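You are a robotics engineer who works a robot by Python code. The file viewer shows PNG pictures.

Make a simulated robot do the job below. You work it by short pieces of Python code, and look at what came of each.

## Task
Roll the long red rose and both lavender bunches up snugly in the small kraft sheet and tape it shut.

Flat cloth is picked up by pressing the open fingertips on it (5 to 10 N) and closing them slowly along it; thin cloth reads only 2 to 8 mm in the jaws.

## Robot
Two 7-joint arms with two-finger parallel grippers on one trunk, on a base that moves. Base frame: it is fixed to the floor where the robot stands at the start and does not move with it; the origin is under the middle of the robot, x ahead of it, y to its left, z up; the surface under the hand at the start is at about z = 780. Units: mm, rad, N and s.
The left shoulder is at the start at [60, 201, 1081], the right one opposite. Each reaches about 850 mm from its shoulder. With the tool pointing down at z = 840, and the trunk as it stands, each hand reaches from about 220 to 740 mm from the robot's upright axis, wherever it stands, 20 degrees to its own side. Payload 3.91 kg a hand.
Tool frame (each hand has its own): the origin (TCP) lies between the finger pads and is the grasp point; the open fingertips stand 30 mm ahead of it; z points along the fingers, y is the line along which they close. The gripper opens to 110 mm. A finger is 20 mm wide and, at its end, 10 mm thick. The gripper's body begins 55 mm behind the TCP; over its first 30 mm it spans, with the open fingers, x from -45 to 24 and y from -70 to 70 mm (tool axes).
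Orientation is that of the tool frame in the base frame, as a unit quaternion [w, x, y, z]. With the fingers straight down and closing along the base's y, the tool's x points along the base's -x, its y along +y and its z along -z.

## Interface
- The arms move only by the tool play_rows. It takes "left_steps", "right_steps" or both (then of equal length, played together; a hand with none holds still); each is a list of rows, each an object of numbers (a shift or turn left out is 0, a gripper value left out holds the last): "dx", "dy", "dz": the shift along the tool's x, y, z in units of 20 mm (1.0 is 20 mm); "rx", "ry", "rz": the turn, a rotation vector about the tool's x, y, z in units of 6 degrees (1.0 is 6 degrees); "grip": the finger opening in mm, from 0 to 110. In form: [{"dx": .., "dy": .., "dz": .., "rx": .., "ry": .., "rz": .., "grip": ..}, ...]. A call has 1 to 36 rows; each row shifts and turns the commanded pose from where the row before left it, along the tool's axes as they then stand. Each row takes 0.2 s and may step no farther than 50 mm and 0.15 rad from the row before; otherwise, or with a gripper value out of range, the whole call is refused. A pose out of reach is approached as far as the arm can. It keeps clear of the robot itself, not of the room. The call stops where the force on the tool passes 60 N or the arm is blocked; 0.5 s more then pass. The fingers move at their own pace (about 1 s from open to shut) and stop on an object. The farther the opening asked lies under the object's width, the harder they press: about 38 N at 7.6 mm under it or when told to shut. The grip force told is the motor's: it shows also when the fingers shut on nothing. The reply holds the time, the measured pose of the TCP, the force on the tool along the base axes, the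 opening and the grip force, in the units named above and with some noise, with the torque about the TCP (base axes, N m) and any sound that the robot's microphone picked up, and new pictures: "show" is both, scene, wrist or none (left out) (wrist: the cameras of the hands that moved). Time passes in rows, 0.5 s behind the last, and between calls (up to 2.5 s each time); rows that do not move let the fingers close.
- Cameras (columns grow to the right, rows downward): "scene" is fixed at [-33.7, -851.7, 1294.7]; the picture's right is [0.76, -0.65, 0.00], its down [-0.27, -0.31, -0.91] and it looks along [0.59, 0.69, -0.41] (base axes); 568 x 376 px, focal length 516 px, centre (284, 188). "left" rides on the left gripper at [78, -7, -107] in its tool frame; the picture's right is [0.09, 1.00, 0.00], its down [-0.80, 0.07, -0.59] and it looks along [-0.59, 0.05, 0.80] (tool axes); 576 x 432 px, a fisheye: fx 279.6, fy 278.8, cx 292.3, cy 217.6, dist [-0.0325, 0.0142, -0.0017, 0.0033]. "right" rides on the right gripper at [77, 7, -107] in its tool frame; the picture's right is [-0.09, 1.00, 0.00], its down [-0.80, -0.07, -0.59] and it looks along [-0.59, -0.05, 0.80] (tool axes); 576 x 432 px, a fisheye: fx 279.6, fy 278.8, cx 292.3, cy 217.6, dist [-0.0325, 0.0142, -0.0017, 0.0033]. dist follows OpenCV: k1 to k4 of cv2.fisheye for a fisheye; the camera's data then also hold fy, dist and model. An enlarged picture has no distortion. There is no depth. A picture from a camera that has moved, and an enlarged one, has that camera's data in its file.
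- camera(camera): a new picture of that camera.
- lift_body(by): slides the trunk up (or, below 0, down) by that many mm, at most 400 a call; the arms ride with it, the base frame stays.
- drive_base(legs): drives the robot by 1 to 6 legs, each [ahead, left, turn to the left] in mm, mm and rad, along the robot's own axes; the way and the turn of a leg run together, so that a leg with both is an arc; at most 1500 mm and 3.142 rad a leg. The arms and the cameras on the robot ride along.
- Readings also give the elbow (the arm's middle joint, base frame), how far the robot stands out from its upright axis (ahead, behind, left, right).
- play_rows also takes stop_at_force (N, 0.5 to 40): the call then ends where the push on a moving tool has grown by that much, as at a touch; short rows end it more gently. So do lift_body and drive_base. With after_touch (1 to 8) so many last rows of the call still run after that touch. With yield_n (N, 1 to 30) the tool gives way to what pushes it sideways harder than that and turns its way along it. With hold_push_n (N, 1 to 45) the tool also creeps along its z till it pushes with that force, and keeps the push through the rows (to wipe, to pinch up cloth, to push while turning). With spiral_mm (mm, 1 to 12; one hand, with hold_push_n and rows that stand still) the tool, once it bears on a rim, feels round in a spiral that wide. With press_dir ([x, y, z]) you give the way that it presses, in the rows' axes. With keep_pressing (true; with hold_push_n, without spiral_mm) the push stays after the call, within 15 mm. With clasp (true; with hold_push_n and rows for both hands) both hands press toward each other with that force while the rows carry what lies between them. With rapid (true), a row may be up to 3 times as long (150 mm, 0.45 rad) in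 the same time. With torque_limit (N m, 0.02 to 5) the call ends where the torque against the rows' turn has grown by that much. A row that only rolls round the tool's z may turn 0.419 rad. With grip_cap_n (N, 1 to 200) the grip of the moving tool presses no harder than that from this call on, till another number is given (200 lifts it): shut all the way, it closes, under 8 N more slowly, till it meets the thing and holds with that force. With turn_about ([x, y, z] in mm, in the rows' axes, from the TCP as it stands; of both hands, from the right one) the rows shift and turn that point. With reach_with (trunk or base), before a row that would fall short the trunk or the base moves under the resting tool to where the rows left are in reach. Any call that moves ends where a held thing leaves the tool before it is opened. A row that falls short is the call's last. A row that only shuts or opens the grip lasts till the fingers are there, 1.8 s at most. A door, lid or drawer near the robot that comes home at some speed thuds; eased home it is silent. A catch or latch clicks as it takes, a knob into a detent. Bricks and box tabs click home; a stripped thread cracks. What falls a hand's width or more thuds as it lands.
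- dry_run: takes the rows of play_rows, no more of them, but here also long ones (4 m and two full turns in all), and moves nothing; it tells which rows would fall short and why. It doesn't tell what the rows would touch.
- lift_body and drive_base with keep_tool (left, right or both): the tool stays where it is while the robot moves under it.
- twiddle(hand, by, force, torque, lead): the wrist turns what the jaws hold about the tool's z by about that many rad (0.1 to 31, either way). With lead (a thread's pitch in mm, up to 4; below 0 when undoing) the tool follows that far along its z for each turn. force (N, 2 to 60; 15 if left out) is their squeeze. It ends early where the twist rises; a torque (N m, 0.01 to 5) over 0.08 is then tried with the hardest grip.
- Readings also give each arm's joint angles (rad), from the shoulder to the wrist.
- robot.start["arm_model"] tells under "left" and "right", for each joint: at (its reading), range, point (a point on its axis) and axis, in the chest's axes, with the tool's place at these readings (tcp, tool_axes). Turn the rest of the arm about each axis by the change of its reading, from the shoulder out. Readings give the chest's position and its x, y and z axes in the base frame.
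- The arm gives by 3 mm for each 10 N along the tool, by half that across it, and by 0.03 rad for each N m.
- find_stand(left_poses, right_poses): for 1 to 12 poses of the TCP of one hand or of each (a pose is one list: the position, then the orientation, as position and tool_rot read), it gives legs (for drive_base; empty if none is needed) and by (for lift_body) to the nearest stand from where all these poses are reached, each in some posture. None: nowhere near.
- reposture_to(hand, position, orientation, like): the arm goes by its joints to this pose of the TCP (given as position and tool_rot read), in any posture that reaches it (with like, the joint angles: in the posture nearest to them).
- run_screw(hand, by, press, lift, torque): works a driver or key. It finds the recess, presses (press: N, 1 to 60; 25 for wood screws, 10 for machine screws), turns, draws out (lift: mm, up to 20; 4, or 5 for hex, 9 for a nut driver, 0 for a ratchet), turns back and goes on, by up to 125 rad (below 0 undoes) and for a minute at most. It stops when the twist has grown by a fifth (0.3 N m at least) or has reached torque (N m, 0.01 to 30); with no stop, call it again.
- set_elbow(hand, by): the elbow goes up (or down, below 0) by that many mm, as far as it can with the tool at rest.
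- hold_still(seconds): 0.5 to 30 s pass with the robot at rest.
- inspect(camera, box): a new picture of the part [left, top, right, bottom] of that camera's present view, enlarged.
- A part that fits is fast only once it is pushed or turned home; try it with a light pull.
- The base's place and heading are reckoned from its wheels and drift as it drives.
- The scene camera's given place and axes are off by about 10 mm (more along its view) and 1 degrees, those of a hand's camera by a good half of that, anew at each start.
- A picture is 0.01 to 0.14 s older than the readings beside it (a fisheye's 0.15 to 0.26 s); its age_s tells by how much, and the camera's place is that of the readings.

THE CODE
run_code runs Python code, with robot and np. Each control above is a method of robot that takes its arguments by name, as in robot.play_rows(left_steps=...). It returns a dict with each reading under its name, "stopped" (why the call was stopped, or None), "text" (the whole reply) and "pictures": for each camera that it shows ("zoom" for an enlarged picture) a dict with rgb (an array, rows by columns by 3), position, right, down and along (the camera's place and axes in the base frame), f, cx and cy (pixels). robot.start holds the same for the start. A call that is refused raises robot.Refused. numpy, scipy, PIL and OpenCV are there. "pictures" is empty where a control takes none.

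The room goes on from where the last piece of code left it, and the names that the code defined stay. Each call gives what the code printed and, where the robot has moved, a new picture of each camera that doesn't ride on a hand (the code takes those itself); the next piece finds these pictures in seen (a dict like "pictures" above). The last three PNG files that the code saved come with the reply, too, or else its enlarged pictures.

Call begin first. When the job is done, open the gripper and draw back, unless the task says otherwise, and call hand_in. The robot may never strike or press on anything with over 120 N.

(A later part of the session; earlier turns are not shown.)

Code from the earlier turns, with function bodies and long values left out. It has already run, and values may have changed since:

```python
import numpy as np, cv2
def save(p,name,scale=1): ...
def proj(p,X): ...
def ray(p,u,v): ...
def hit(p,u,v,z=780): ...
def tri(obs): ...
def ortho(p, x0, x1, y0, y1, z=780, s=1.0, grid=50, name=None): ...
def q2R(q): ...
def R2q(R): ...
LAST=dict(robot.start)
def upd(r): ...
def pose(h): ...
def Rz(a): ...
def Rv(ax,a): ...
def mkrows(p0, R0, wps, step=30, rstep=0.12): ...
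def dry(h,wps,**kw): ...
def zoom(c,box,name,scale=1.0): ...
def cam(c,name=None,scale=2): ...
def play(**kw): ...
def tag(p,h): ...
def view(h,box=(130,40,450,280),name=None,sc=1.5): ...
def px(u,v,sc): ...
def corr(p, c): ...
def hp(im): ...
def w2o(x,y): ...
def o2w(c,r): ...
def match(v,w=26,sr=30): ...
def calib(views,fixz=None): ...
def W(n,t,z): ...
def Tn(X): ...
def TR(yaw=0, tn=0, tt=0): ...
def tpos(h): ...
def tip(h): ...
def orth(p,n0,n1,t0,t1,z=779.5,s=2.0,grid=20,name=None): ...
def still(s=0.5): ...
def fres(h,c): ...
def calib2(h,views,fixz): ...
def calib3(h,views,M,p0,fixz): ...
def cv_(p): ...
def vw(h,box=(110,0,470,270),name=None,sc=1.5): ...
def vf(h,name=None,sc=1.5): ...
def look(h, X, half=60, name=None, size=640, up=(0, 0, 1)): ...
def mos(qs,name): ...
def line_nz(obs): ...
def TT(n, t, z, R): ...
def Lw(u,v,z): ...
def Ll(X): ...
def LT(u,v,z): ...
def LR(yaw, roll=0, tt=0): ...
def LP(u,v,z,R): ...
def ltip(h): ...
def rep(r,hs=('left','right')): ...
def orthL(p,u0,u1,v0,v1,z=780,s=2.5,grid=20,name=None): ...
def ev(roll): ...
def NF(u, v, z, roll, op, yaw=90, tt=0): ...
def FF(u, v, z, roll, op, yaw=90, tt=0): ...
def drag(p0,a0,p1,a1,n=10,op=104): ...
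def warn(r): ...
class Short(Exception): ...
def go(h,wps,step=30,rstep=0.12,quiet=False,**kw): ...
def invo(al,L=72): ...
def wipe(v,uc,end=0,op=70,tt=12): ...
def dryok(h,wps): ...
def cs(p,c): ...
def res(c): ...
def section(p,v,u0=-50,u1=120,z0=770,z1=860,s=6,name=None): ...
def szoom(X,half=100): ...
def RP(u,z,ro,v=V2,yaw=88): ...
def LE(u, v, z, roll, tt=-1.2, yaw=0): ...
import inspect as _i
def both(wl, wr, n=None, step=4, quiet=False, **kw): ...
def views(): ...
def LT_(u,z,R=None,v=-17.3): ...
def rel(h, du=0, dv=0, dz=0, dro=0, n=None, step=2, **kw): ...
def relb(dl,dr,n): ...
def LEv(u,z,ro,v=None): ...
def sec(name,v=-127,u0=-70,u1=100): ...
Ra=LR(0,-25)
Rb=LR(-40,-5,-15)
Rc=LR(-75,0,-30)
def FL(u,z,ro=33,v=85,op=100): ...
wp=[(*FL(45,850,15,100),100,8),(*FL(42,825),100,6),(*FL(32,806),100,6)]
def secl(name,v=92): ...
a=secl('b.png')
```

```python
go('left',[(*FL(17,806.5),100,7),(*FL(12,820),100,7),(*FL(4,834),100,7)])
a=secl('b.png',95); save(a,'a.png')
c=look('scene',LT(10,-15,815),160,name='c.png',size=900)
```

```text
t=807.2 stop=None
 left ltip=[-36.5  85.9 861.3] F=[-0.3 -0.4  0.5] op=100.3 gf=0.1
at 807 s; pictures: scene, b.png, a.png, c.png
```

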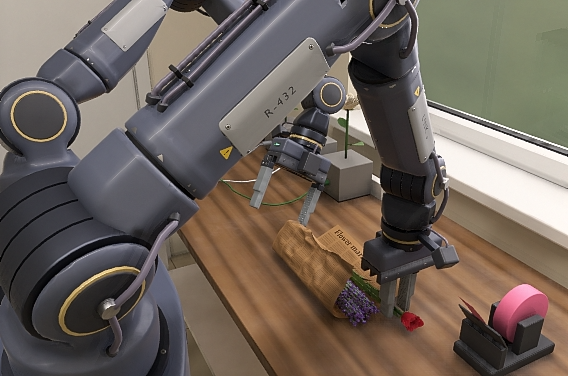

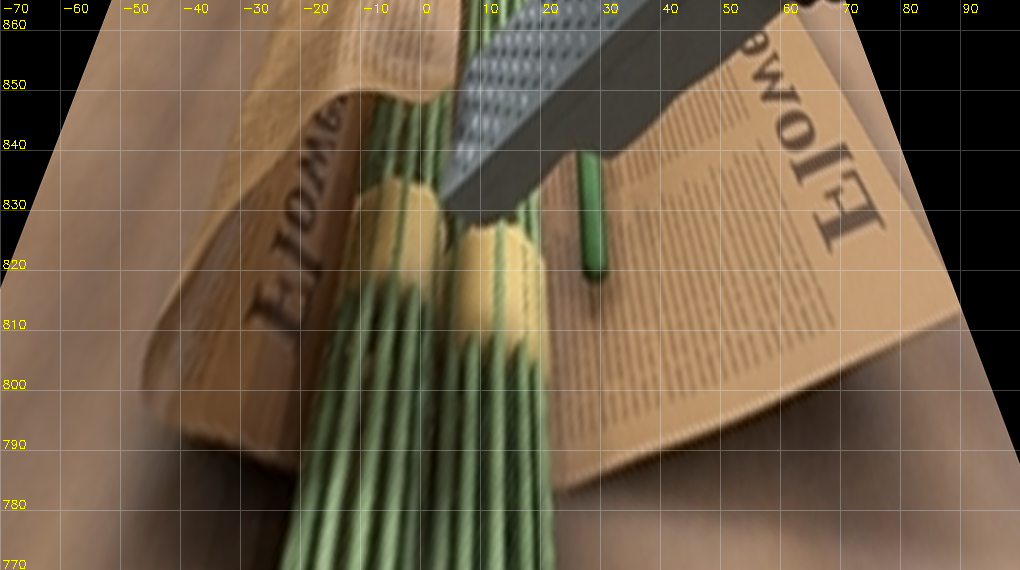

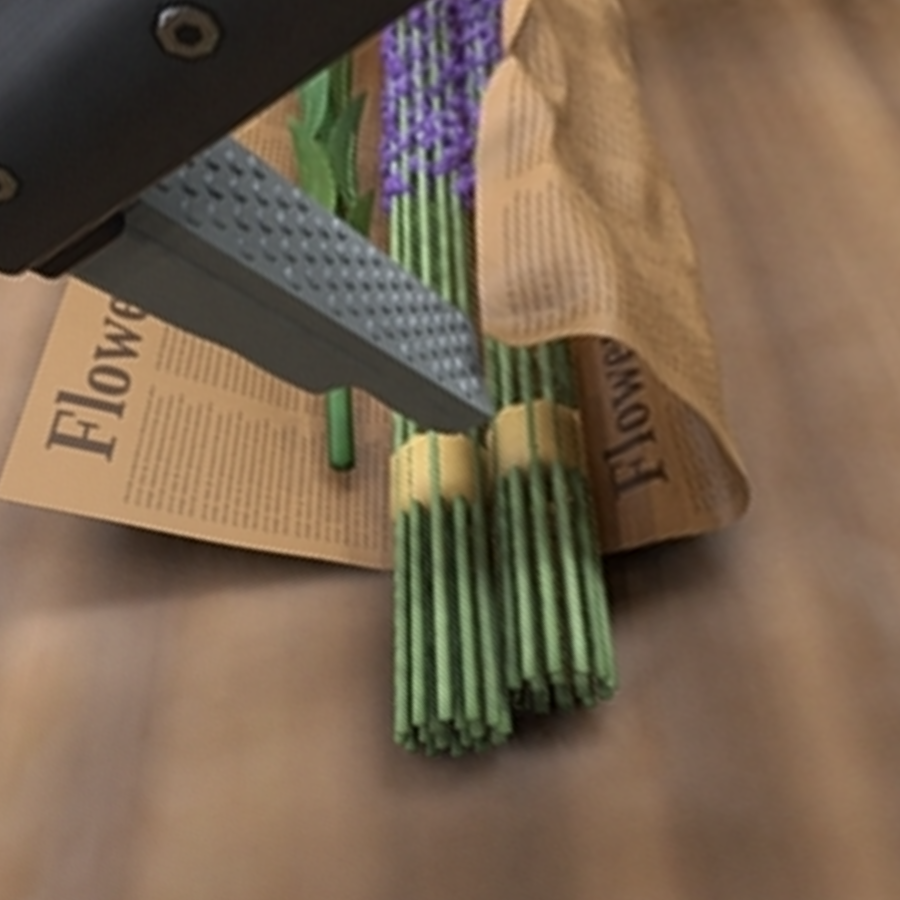

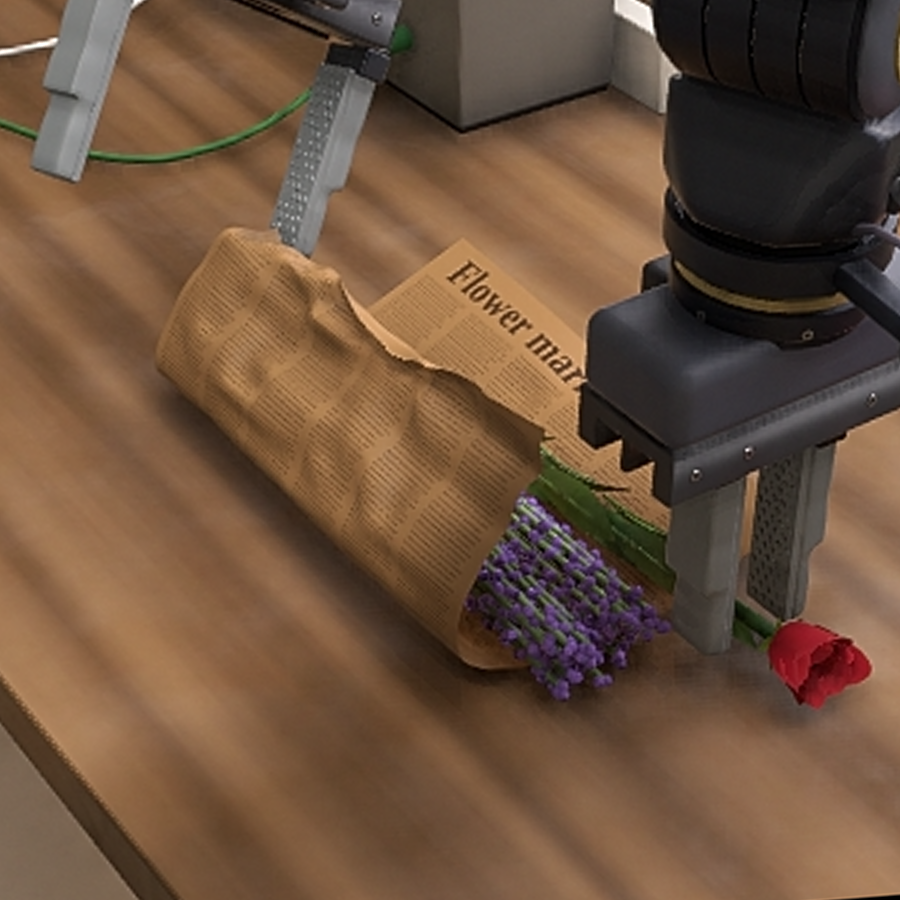

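```python
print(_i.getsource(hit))
print(Ll(hit(a,(341,462),790)).round(1), Ll(hit(a,(488,420),799)).round(1), Ll(hit(a,(512,690),797)).round(1))
rel('right',dz=12,step=3); rel('right',dz=13,step=3); rep(still(0.5),('right',))
a=secl('b.png',92); save(a,'a.png')
c=look('scene',LT(10,-15,815),160,name='c.png',size=900)
```

```text
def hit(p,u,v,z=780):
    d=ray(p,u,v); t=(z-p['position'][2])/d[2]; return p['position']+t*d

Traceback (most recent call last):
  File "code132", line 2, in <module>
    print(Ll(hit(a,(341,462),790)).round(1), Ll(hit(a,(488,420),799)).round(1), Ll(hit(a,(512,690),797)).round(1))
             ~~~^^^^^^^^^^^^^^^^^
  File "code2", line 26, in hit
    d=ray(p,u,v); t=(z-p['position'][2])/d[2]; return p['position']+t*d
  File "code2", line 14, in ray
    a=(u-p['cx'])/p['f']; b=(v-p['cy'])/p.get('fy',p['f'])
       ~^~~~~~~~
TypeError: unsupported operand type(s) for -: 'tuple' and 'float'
at 807 s; pictures: none, as the robot has not moved
```

```python
print(Ll(hit(a,341,462,790)).round(1), Ll(hit(a,488,420,799)).round(1), Ll(hit(a,512,690,797)).round(1))
rel('right',dz=12,step=3); rel('right',dz=13,step=3); rep(still(0.5),('right',))
a=secl('b.png',92); save(a,'a.png')
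c=look('scene',LT(10,-15,815),160,name='c.png',size=900)
```

```text
[ 32.6  72.  790. ] [  1.3  69.1 799. ] [  1.1 127.7 797. ]
t=810.1 stop=None
 right ltip=[  46.1 -154.7  815.6] F=[-0.  -0.1 -0. ] op=22.0 gf=21.9
at 810 s; pictures: scene, b.png, a.png, c.png
```

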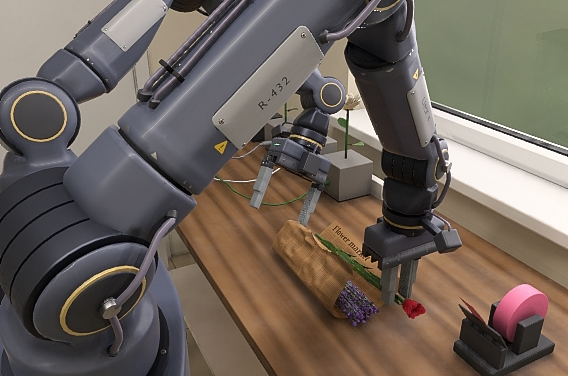

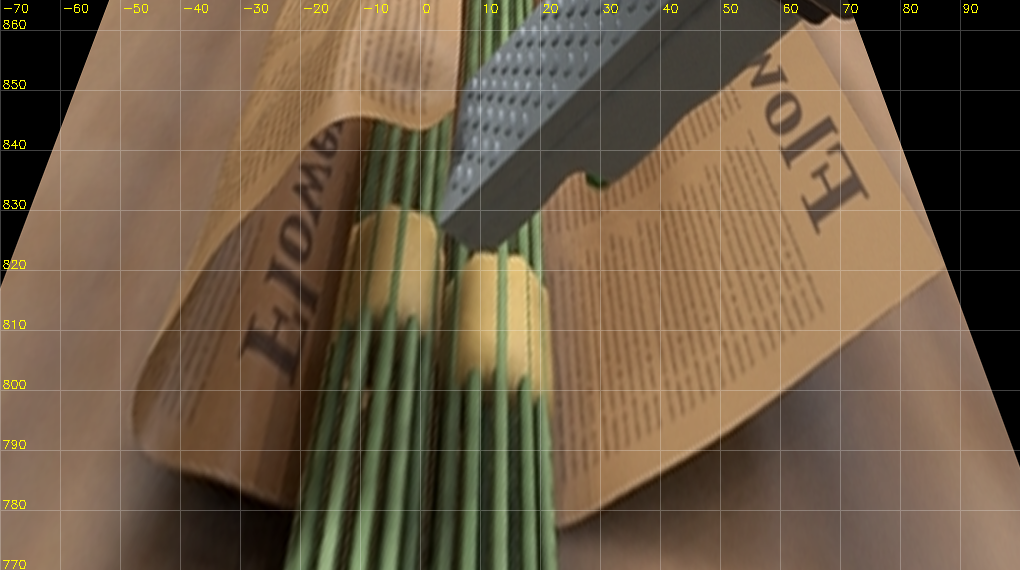

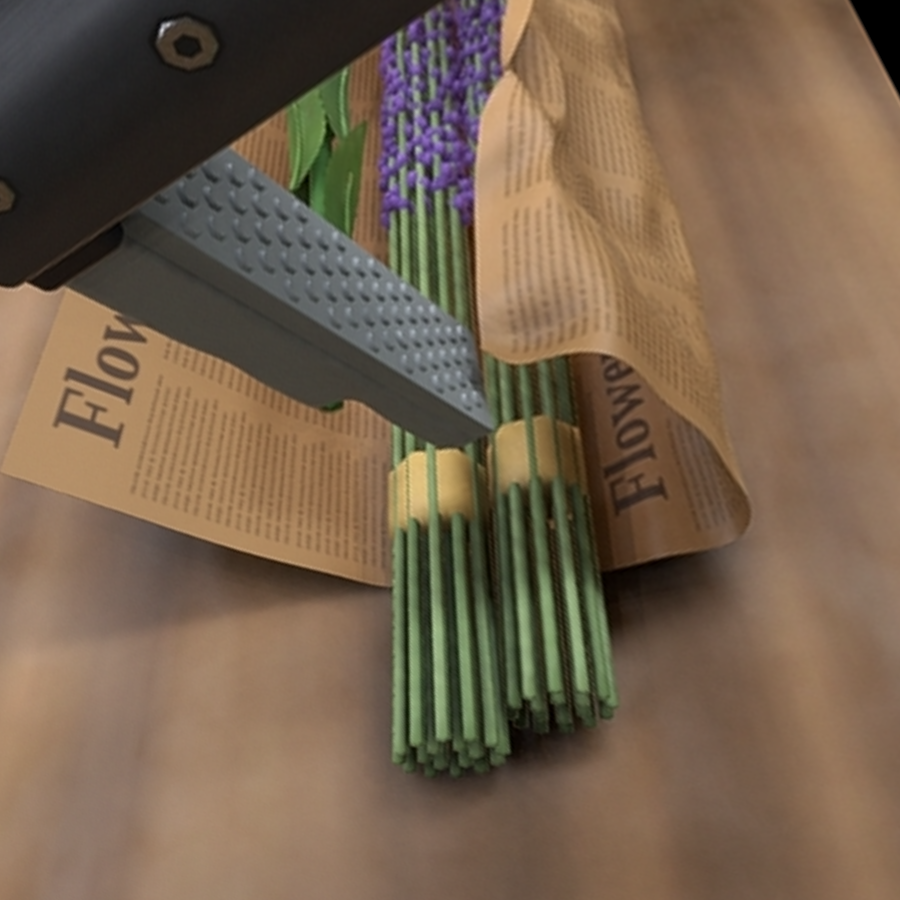

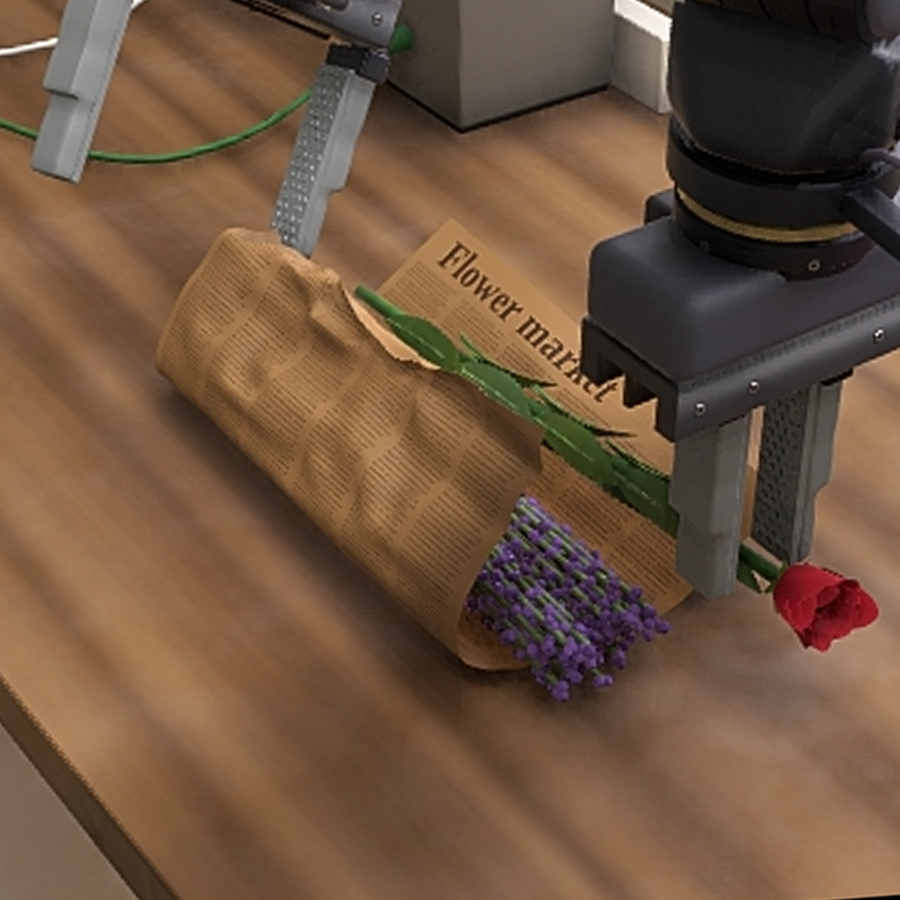

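```python
RG=LR(88.7,0,2)
go('right',[(LP(40,-154.5,816,RG),RG,None,4),(LP(1,-154,816,RG),RG,None,13)]); rep(still(0.5))
a=secl('b.png',92); save(a,'a.png')
q=look('right',LT(0,-140,800),60,size=900,up=(0,1,0))
orthL(q,-50,50,-210,-90,z=800,s=7,grid=10,name='c.png')
```

```text
t=813.8 stop=None
 right ltip=[   1.7 -153.6  816.6] F=[ 0.5  0.1 -0.1] op=22.0 gf=21.6
t=814.3 stop=None
 left ltip=[-36.5  85.9 861.1] F=[-0.4 -0.2 -0.4] op=100.3 gf=0.1
 right ltip=[   1.7 -153.7  816.6] F=[ 0.2 -0.  -0.2] op=22.0 gf=22.2
at 814 s; pictures: scene, b.png, a.png, c.png
```

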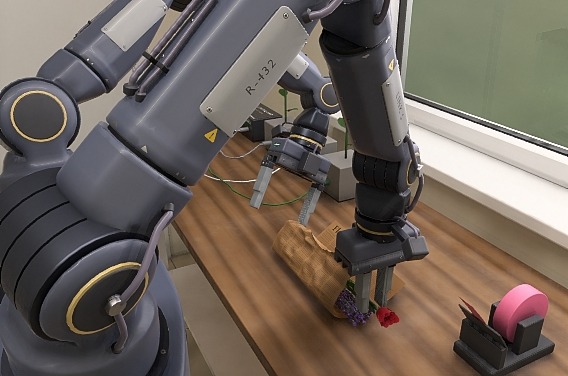

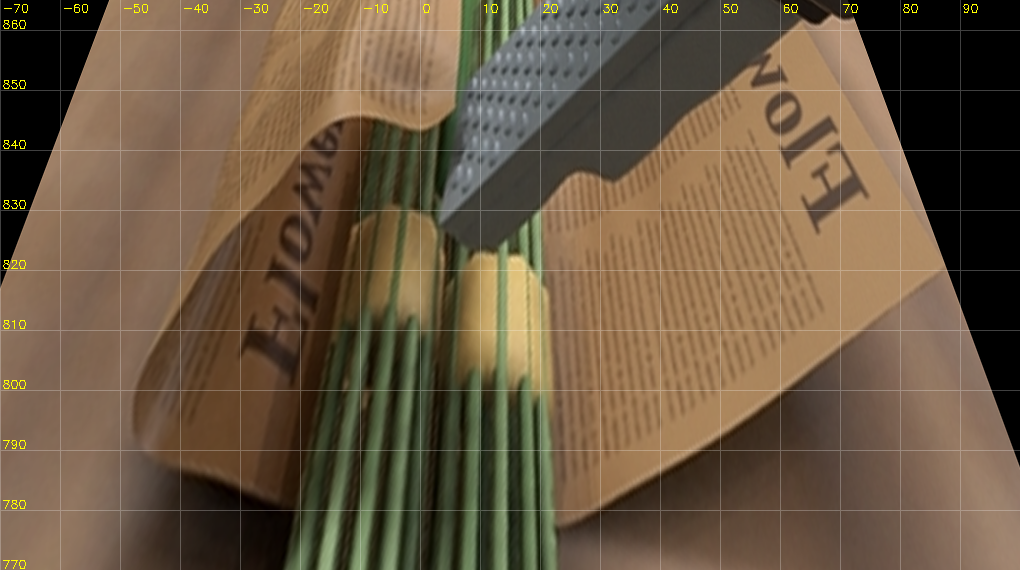

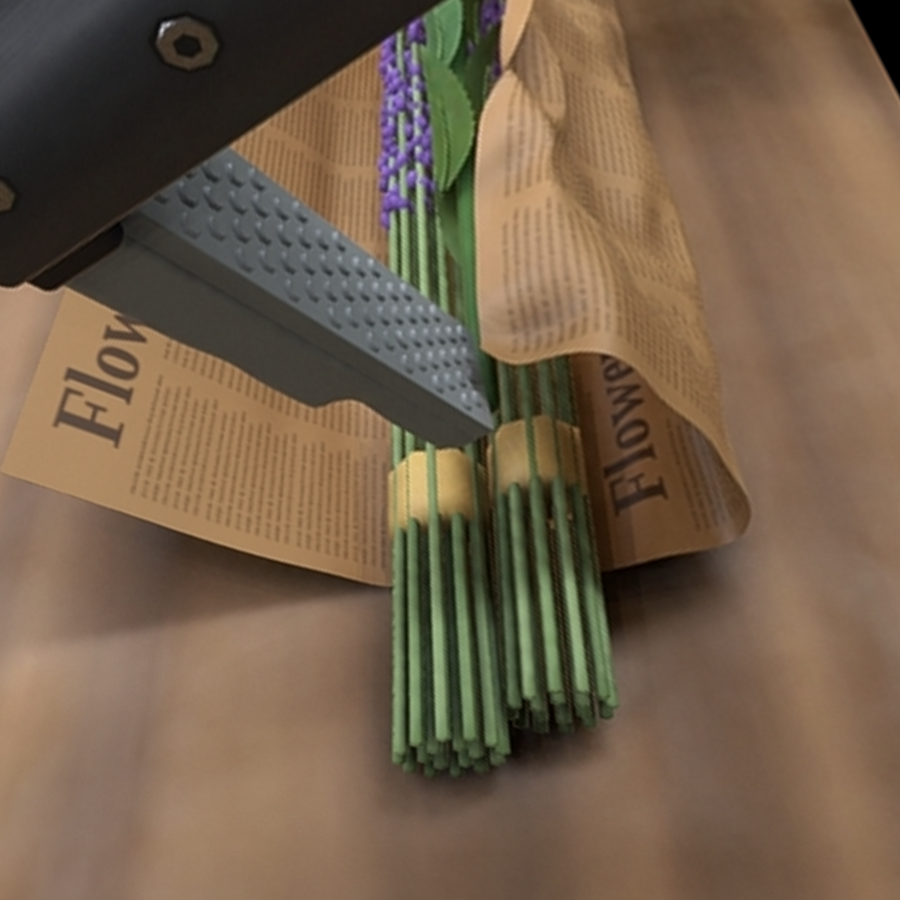

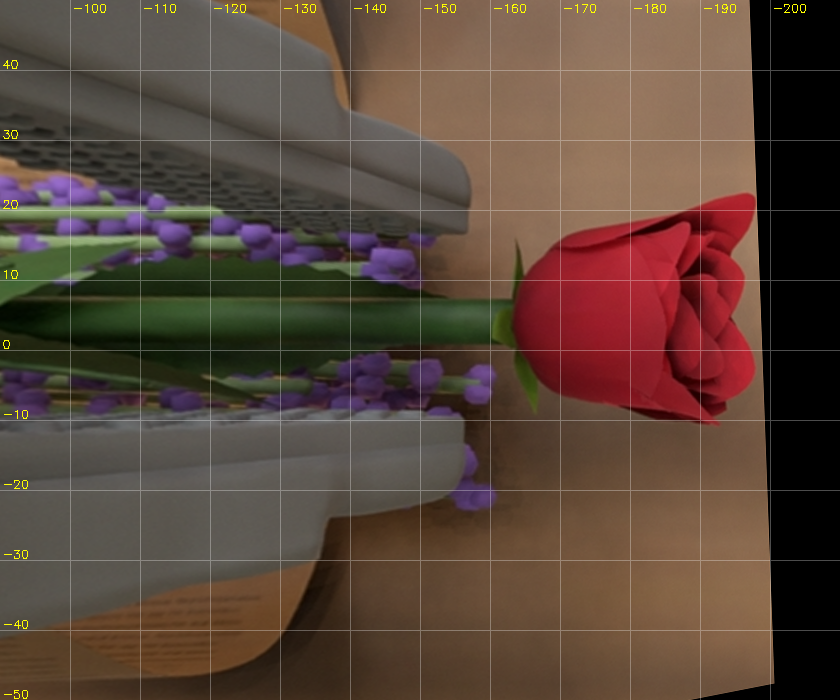

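```python
r=rel('right',du=-0.7,dz=-8.5,step=0.7,stop_at_force=1.5); print(r['stopped']); r=still(0.8); rep(r,('right',)); print(LAST['right_wrist_torque'])
go('left',[(*FL(14,829),100,5),(*FL(30,826),100,6),(*FL(45,850,25,95),100,6)])
a=secl('b.png',92); save(a,'a.png')
sec('c.png')
```

```text
None
t=818.1 stop=None
 right ltip=[   0.3 -153.4  807.5] F=[-0.1 -0.1  0.3] op=22.0 gf=21.7
[0.12, -0.04, 0.0]
t=822.4 stop=None
 left ltip=[ -0.7  95.4 872. ] F=[-0.1 -0.2 -0.3] op=100.3 gf=0.0
at 822 s; pictures: scene, b.png, a.png, c.png
```

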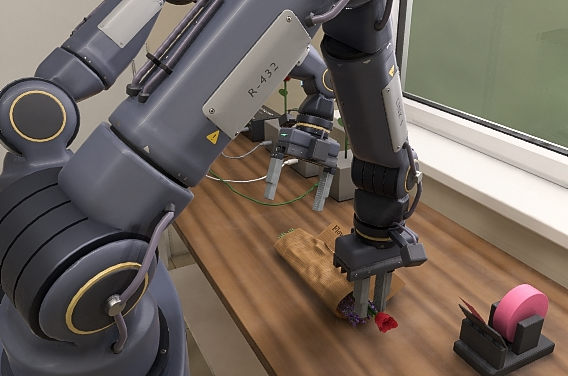

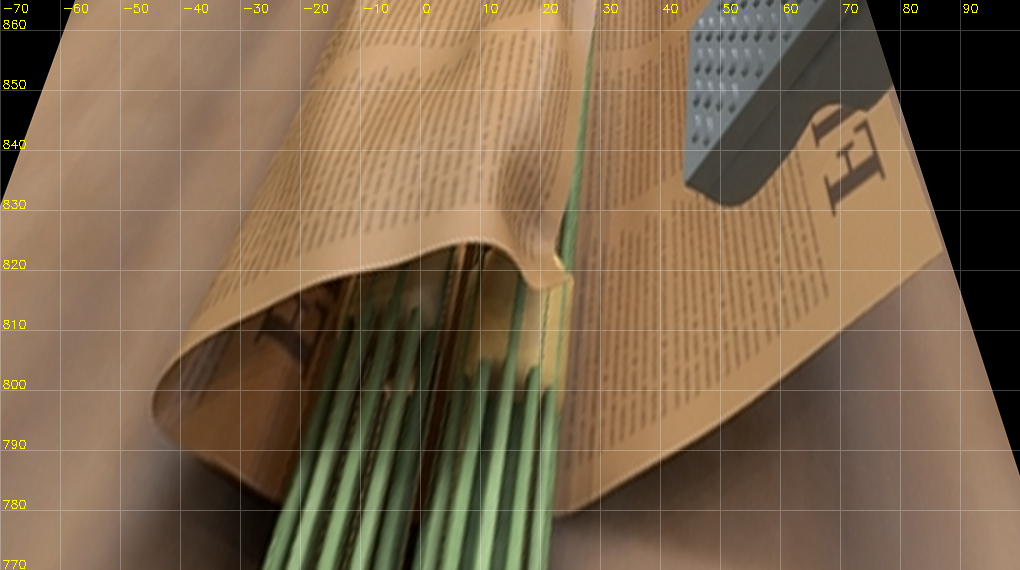

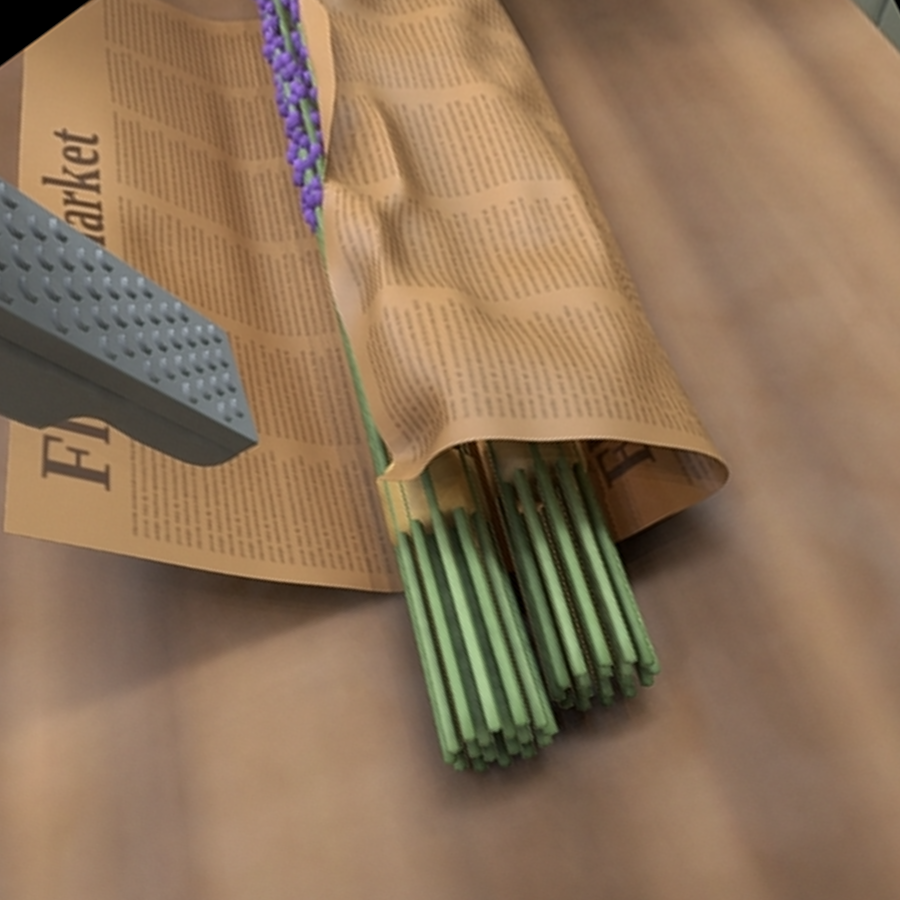

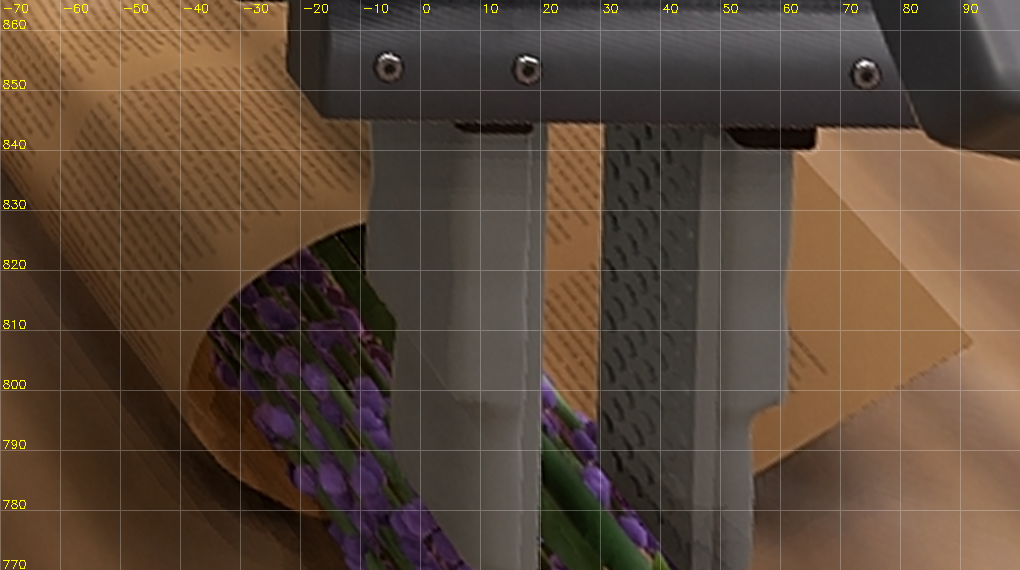

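```python
VL=-20; OPL=76
def LM(u,z,ro,v=None,tt=0): R=LR(0,ro,tt); return LP(u,VL if v is None else v,z,R),R
Rb=LR(-45,0,-10)
wp=[(LP(-10,80,890,Rb),Rb,OPL,8),(*LM(-40,880,-20,20),OPL,8),(*LM(-60,830,-40,-20),OPL,8),(*LM(-56,801,-45),OPL,6)]
print(dryok('left',wp))
go('left',wp); print(LAST['left_joint angles'],Ll(LAST['left_elbow']),Ll(LAST['right_elbow']))
a=look('left',LT(0,-17,805),150,size=900,name='a.png')
c=look('scene',LT(0,-15,815),160,name='c.png',size=900)
```

```text
True
t=829.6 stop=None
 left ltip=[-55.3 -20.2 801.1] F=[-0.  -0.3 -0.1] op=76.1 gf=0.0
[-1.337, 1.407, -0.632, 2.302, 0.4, -0.593, 0.721] [-311.31807215 -136.78106193 1242.9       ] [-139.44337305 -245.15268096 1309.5       ]
at 830 s; pictures: scene, a.png, c.png
```

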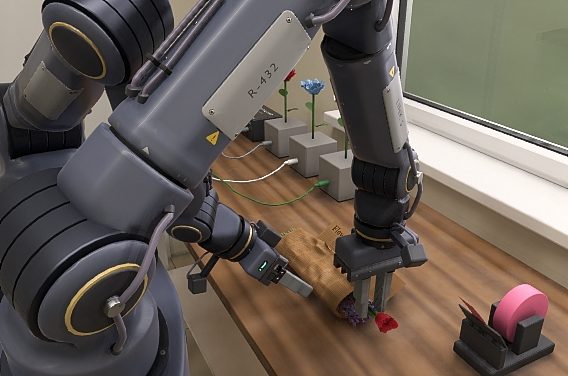

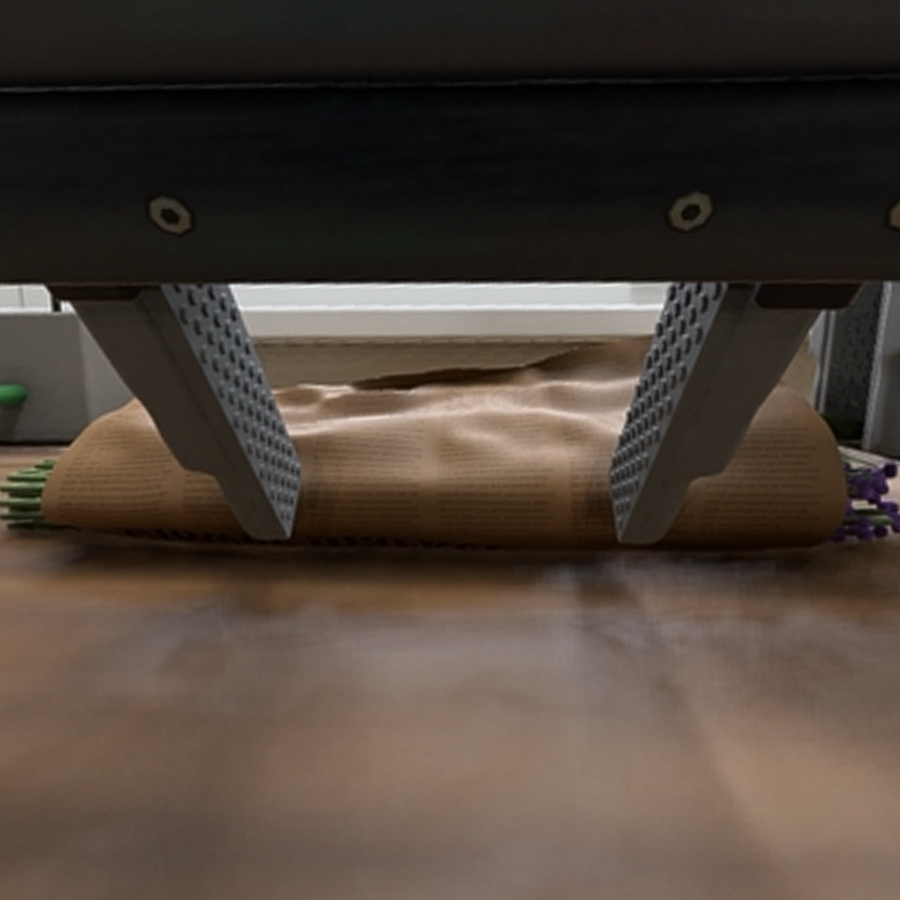

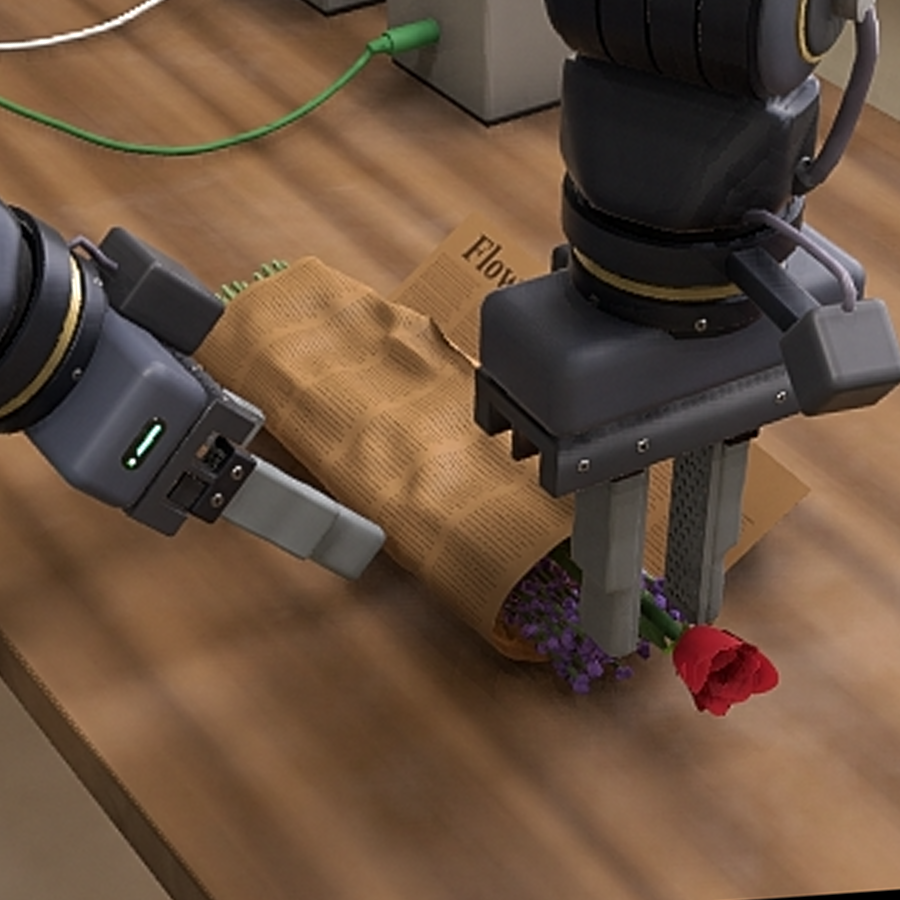

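```python
go('left',[(*LM(-43,807,-45),None,5),(*LM(-30,812,-45),None,7),(*LM(-22,815.5,-45),None,5)],quiet=True); rep(still(0.5))
sec('a.png')
go('left',[(*LM(-11,820.5,-45),None,7)],quiet=True); rep(still(0.5)); print(LAST['right_wrist_torque'])
sec('b.png')
a=look('left',LT(0,-17,805),150,size=700); c=look('scene',LT(0,-15,815),160,size=700); mos([a,c],'c.png')
```

```text
t=833.9 stop=None
 left ltip=[-22.1 -19.3 815.7] F=[-0.  -0.3  0. ] op=76.1 gf=0.1
 right ltip=[   0.6 -154.4  807.4] F=[ 0.2 -0.   0.3] op=21.9 gf=22.3
t=836.2 stop=None
 left ltip=[-11.8 -21.3 821.1] F=[ 0.  -0.  -0.3] op=76.1 gf=0.1
 right ltip=[   0.6 -154.4  807.4] F=[ 0.  -0.2  0.4] op=21.9 gf=21.3
[0.05, -0.03, 0.0]
at 836 s; pictures: scene, a.png, b.png, c.png
```

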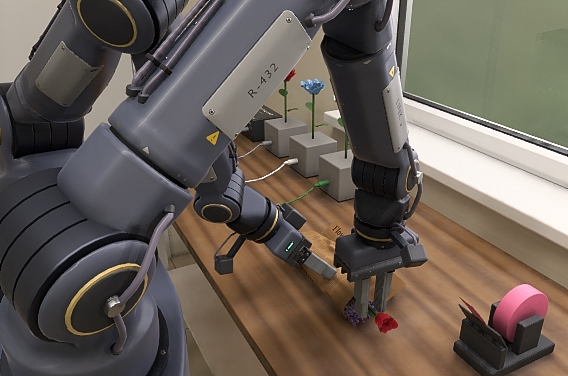

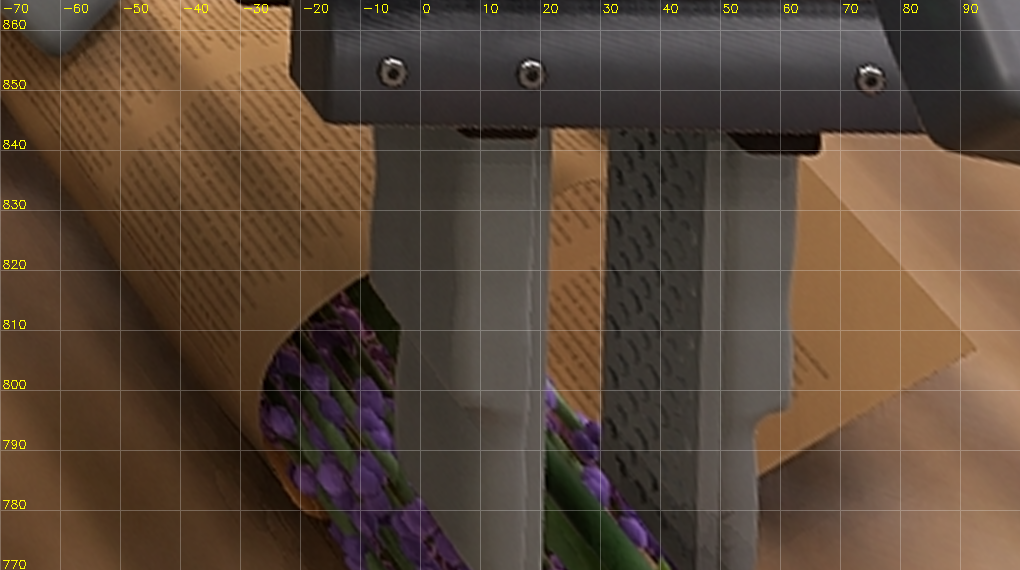

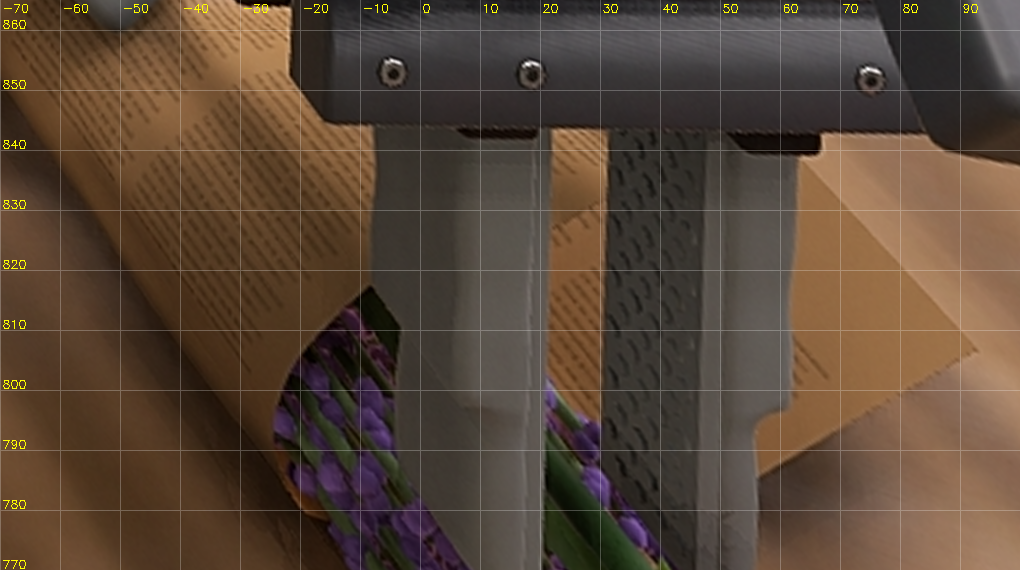

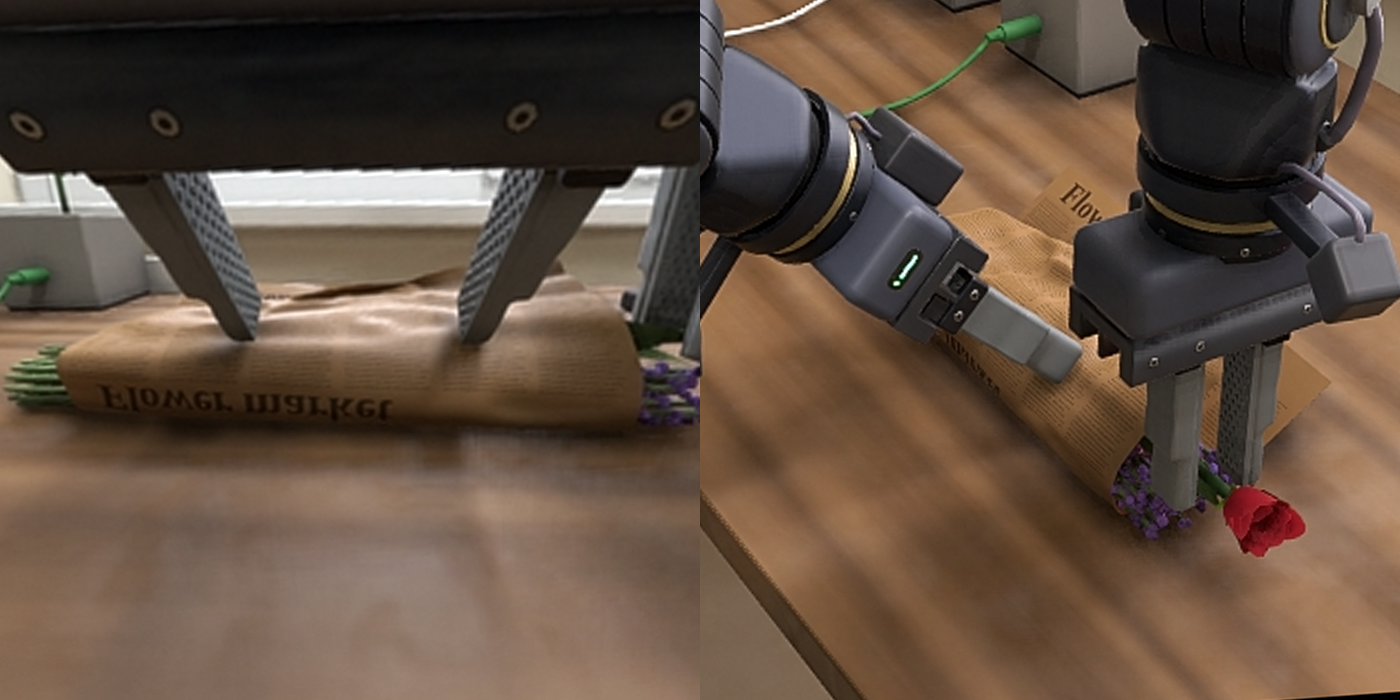

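```python
def arcE(a,r,ro,c=(0.5,810.5)): return LE(c[0]+r*np.cos(np.radians(a)),VL,c[1]+r*np.sin(np.radians(a)),ro,tt=0)
wp=[(*LM(-6,826,-44),None,4),(*arcE(125,14,-42),None,3),(*arcE(105,14,-40),None,3),(*arcE(85,13.5,-38),None,3)]
go('left',wp,quiet=True); rep(still(0.5)); print(LAST['right_wrist_torque'])
sec('a.png')
b=look('right',LT(20,-125,805),60,size=700); c=look('scene',LT(10,-45,815),120,size=700); mos([b,c],'c.png')
```

```text
t=839.8 stop=None
 left ltip=[ 10.6 -20.1 829.4] F=[-0.   0.1  0.5] op=76.1 gf=0.1
 right ltip=[   0.6 -154.4  807.4] F=[-0.1  0.3  0.5] op=21.9 gf=21.7
[0.0, -0.03, 0.0]
at 840 s; pictures: scene, a.png, c.png
```

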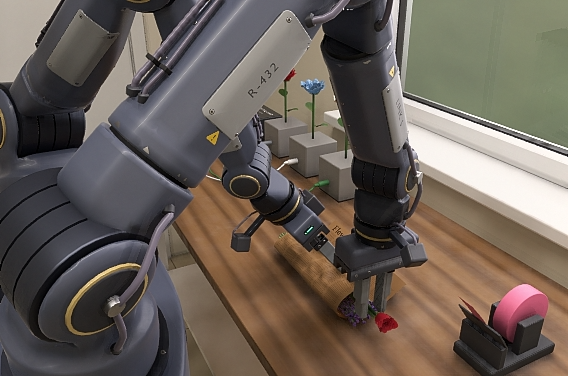

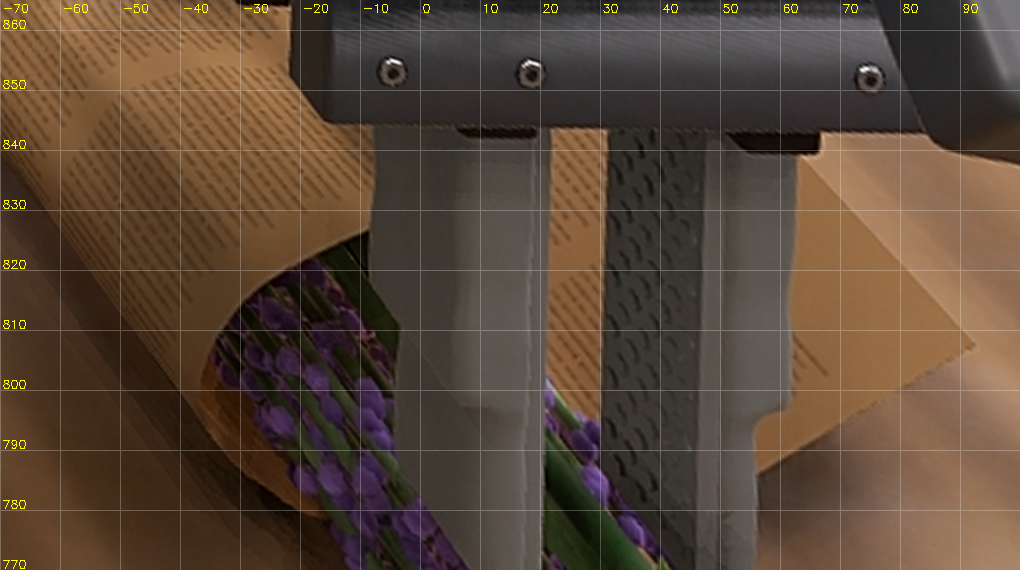

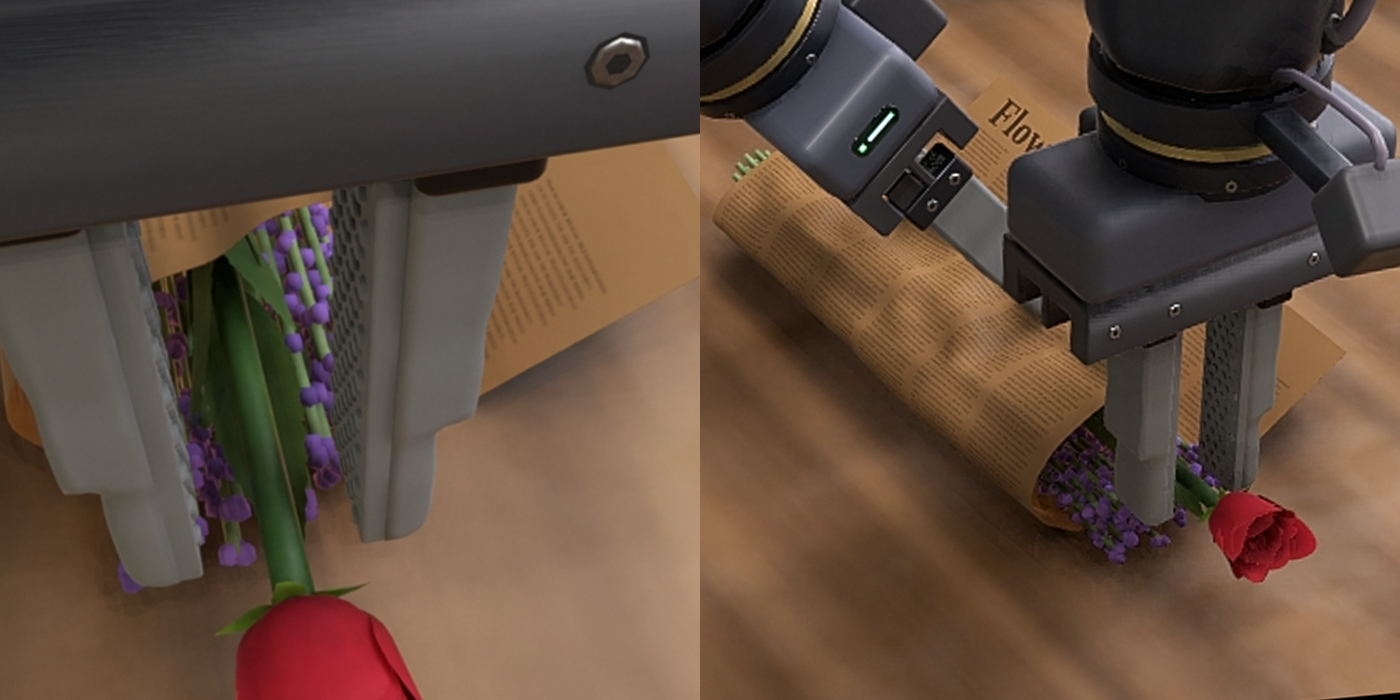

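```python
r=rel('left',dz=-5,step=0.6,stop_at_force=1.8); print(r['stopped']); rep(still(0.6)); print(LAST['right_wrist_torque'])
p,R=pose('left'); e=ltip('left')[[0,2]]-10*ev(-38); print(e, np.linalg.norm(e-[0.5,810.5]))
```

```text
stopped in row 9 (left hand): the force on the tool changed by as much as was asked; the commanded pose now lies on the row's line, as far along as the tool got
t=842.8 stop=None
 left ltip=[ 11.2 -19.8 826.5] F=[0.2 0.1 0.6] op=76.1 gf=0.1
 right ltip=[   0.5 -154.4  807.2] F=[ 0.1 -0.1 -0.4] op=21.9 gf=21.7
[0.0, 0.0, 0.01]
[  3.32424731 820.35589838] 10.252565810445839
at 843 s; pictures: scene
```

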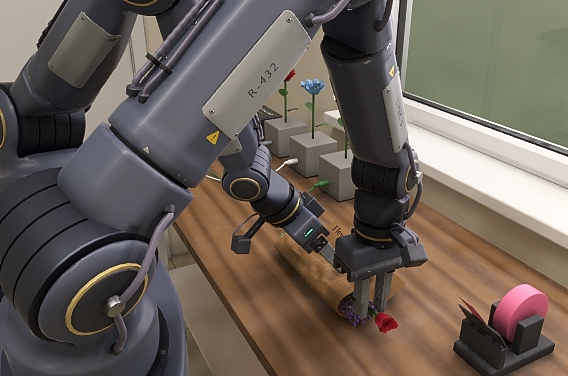

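```python
def relE(u,z,ro,n,**kw):
    # move the lowest edge to (u,z); keeps the present press offset
    return go('left',[(*LE(u,VL,z,ro,tt=0),None,n)],quiet=True,**kw)
rel('left',dz=-0.8)
wp=[(*arcE(60,9.8,-38),None,3),(*arcE(38,10.2,-38),None,4)]
go('left',wp,quiet=True); rep(still(0.5)); print(LAST['right_wrist_torque']); sec('a.png')
rel('left',du=7.4,dz=-9.5,step=1.2); rep(still(0.5)); print(LAST['right_wrist_torque']); sec('b.png')
a=look('left',LT(0,-17,805),150,size=700); c=look('scene',LT(0,-15,815),160,size=700); mos([a,c],'c.png')
```

```text
t=845.2 stop=None
 left ltip=[ 14.  -20.5 824. ] F=[-2.6  0.9  4.4] op=75.9 gf=0.1
 right ltip=[   1.7 -155.8  807.6] F=[ 2.9 -1.  -2.8] op=21.9 gf=22.4
[-0.1, -0.01, -0.2]
t=848.1 stop=None
 left ltip=[ 22.7 -19.  812.6] F=[1.8 2.2 1.6] op=76.0 gf=0.1
 right ltip=[   0.9 -155.8  806.9] F=[-1.6 -1.9 -1.1] op=21.9 gf=21.8
[-0.16, 0.11, 0.06]
at 850 s; pictures: scene, a.png, b.png, c.png
```

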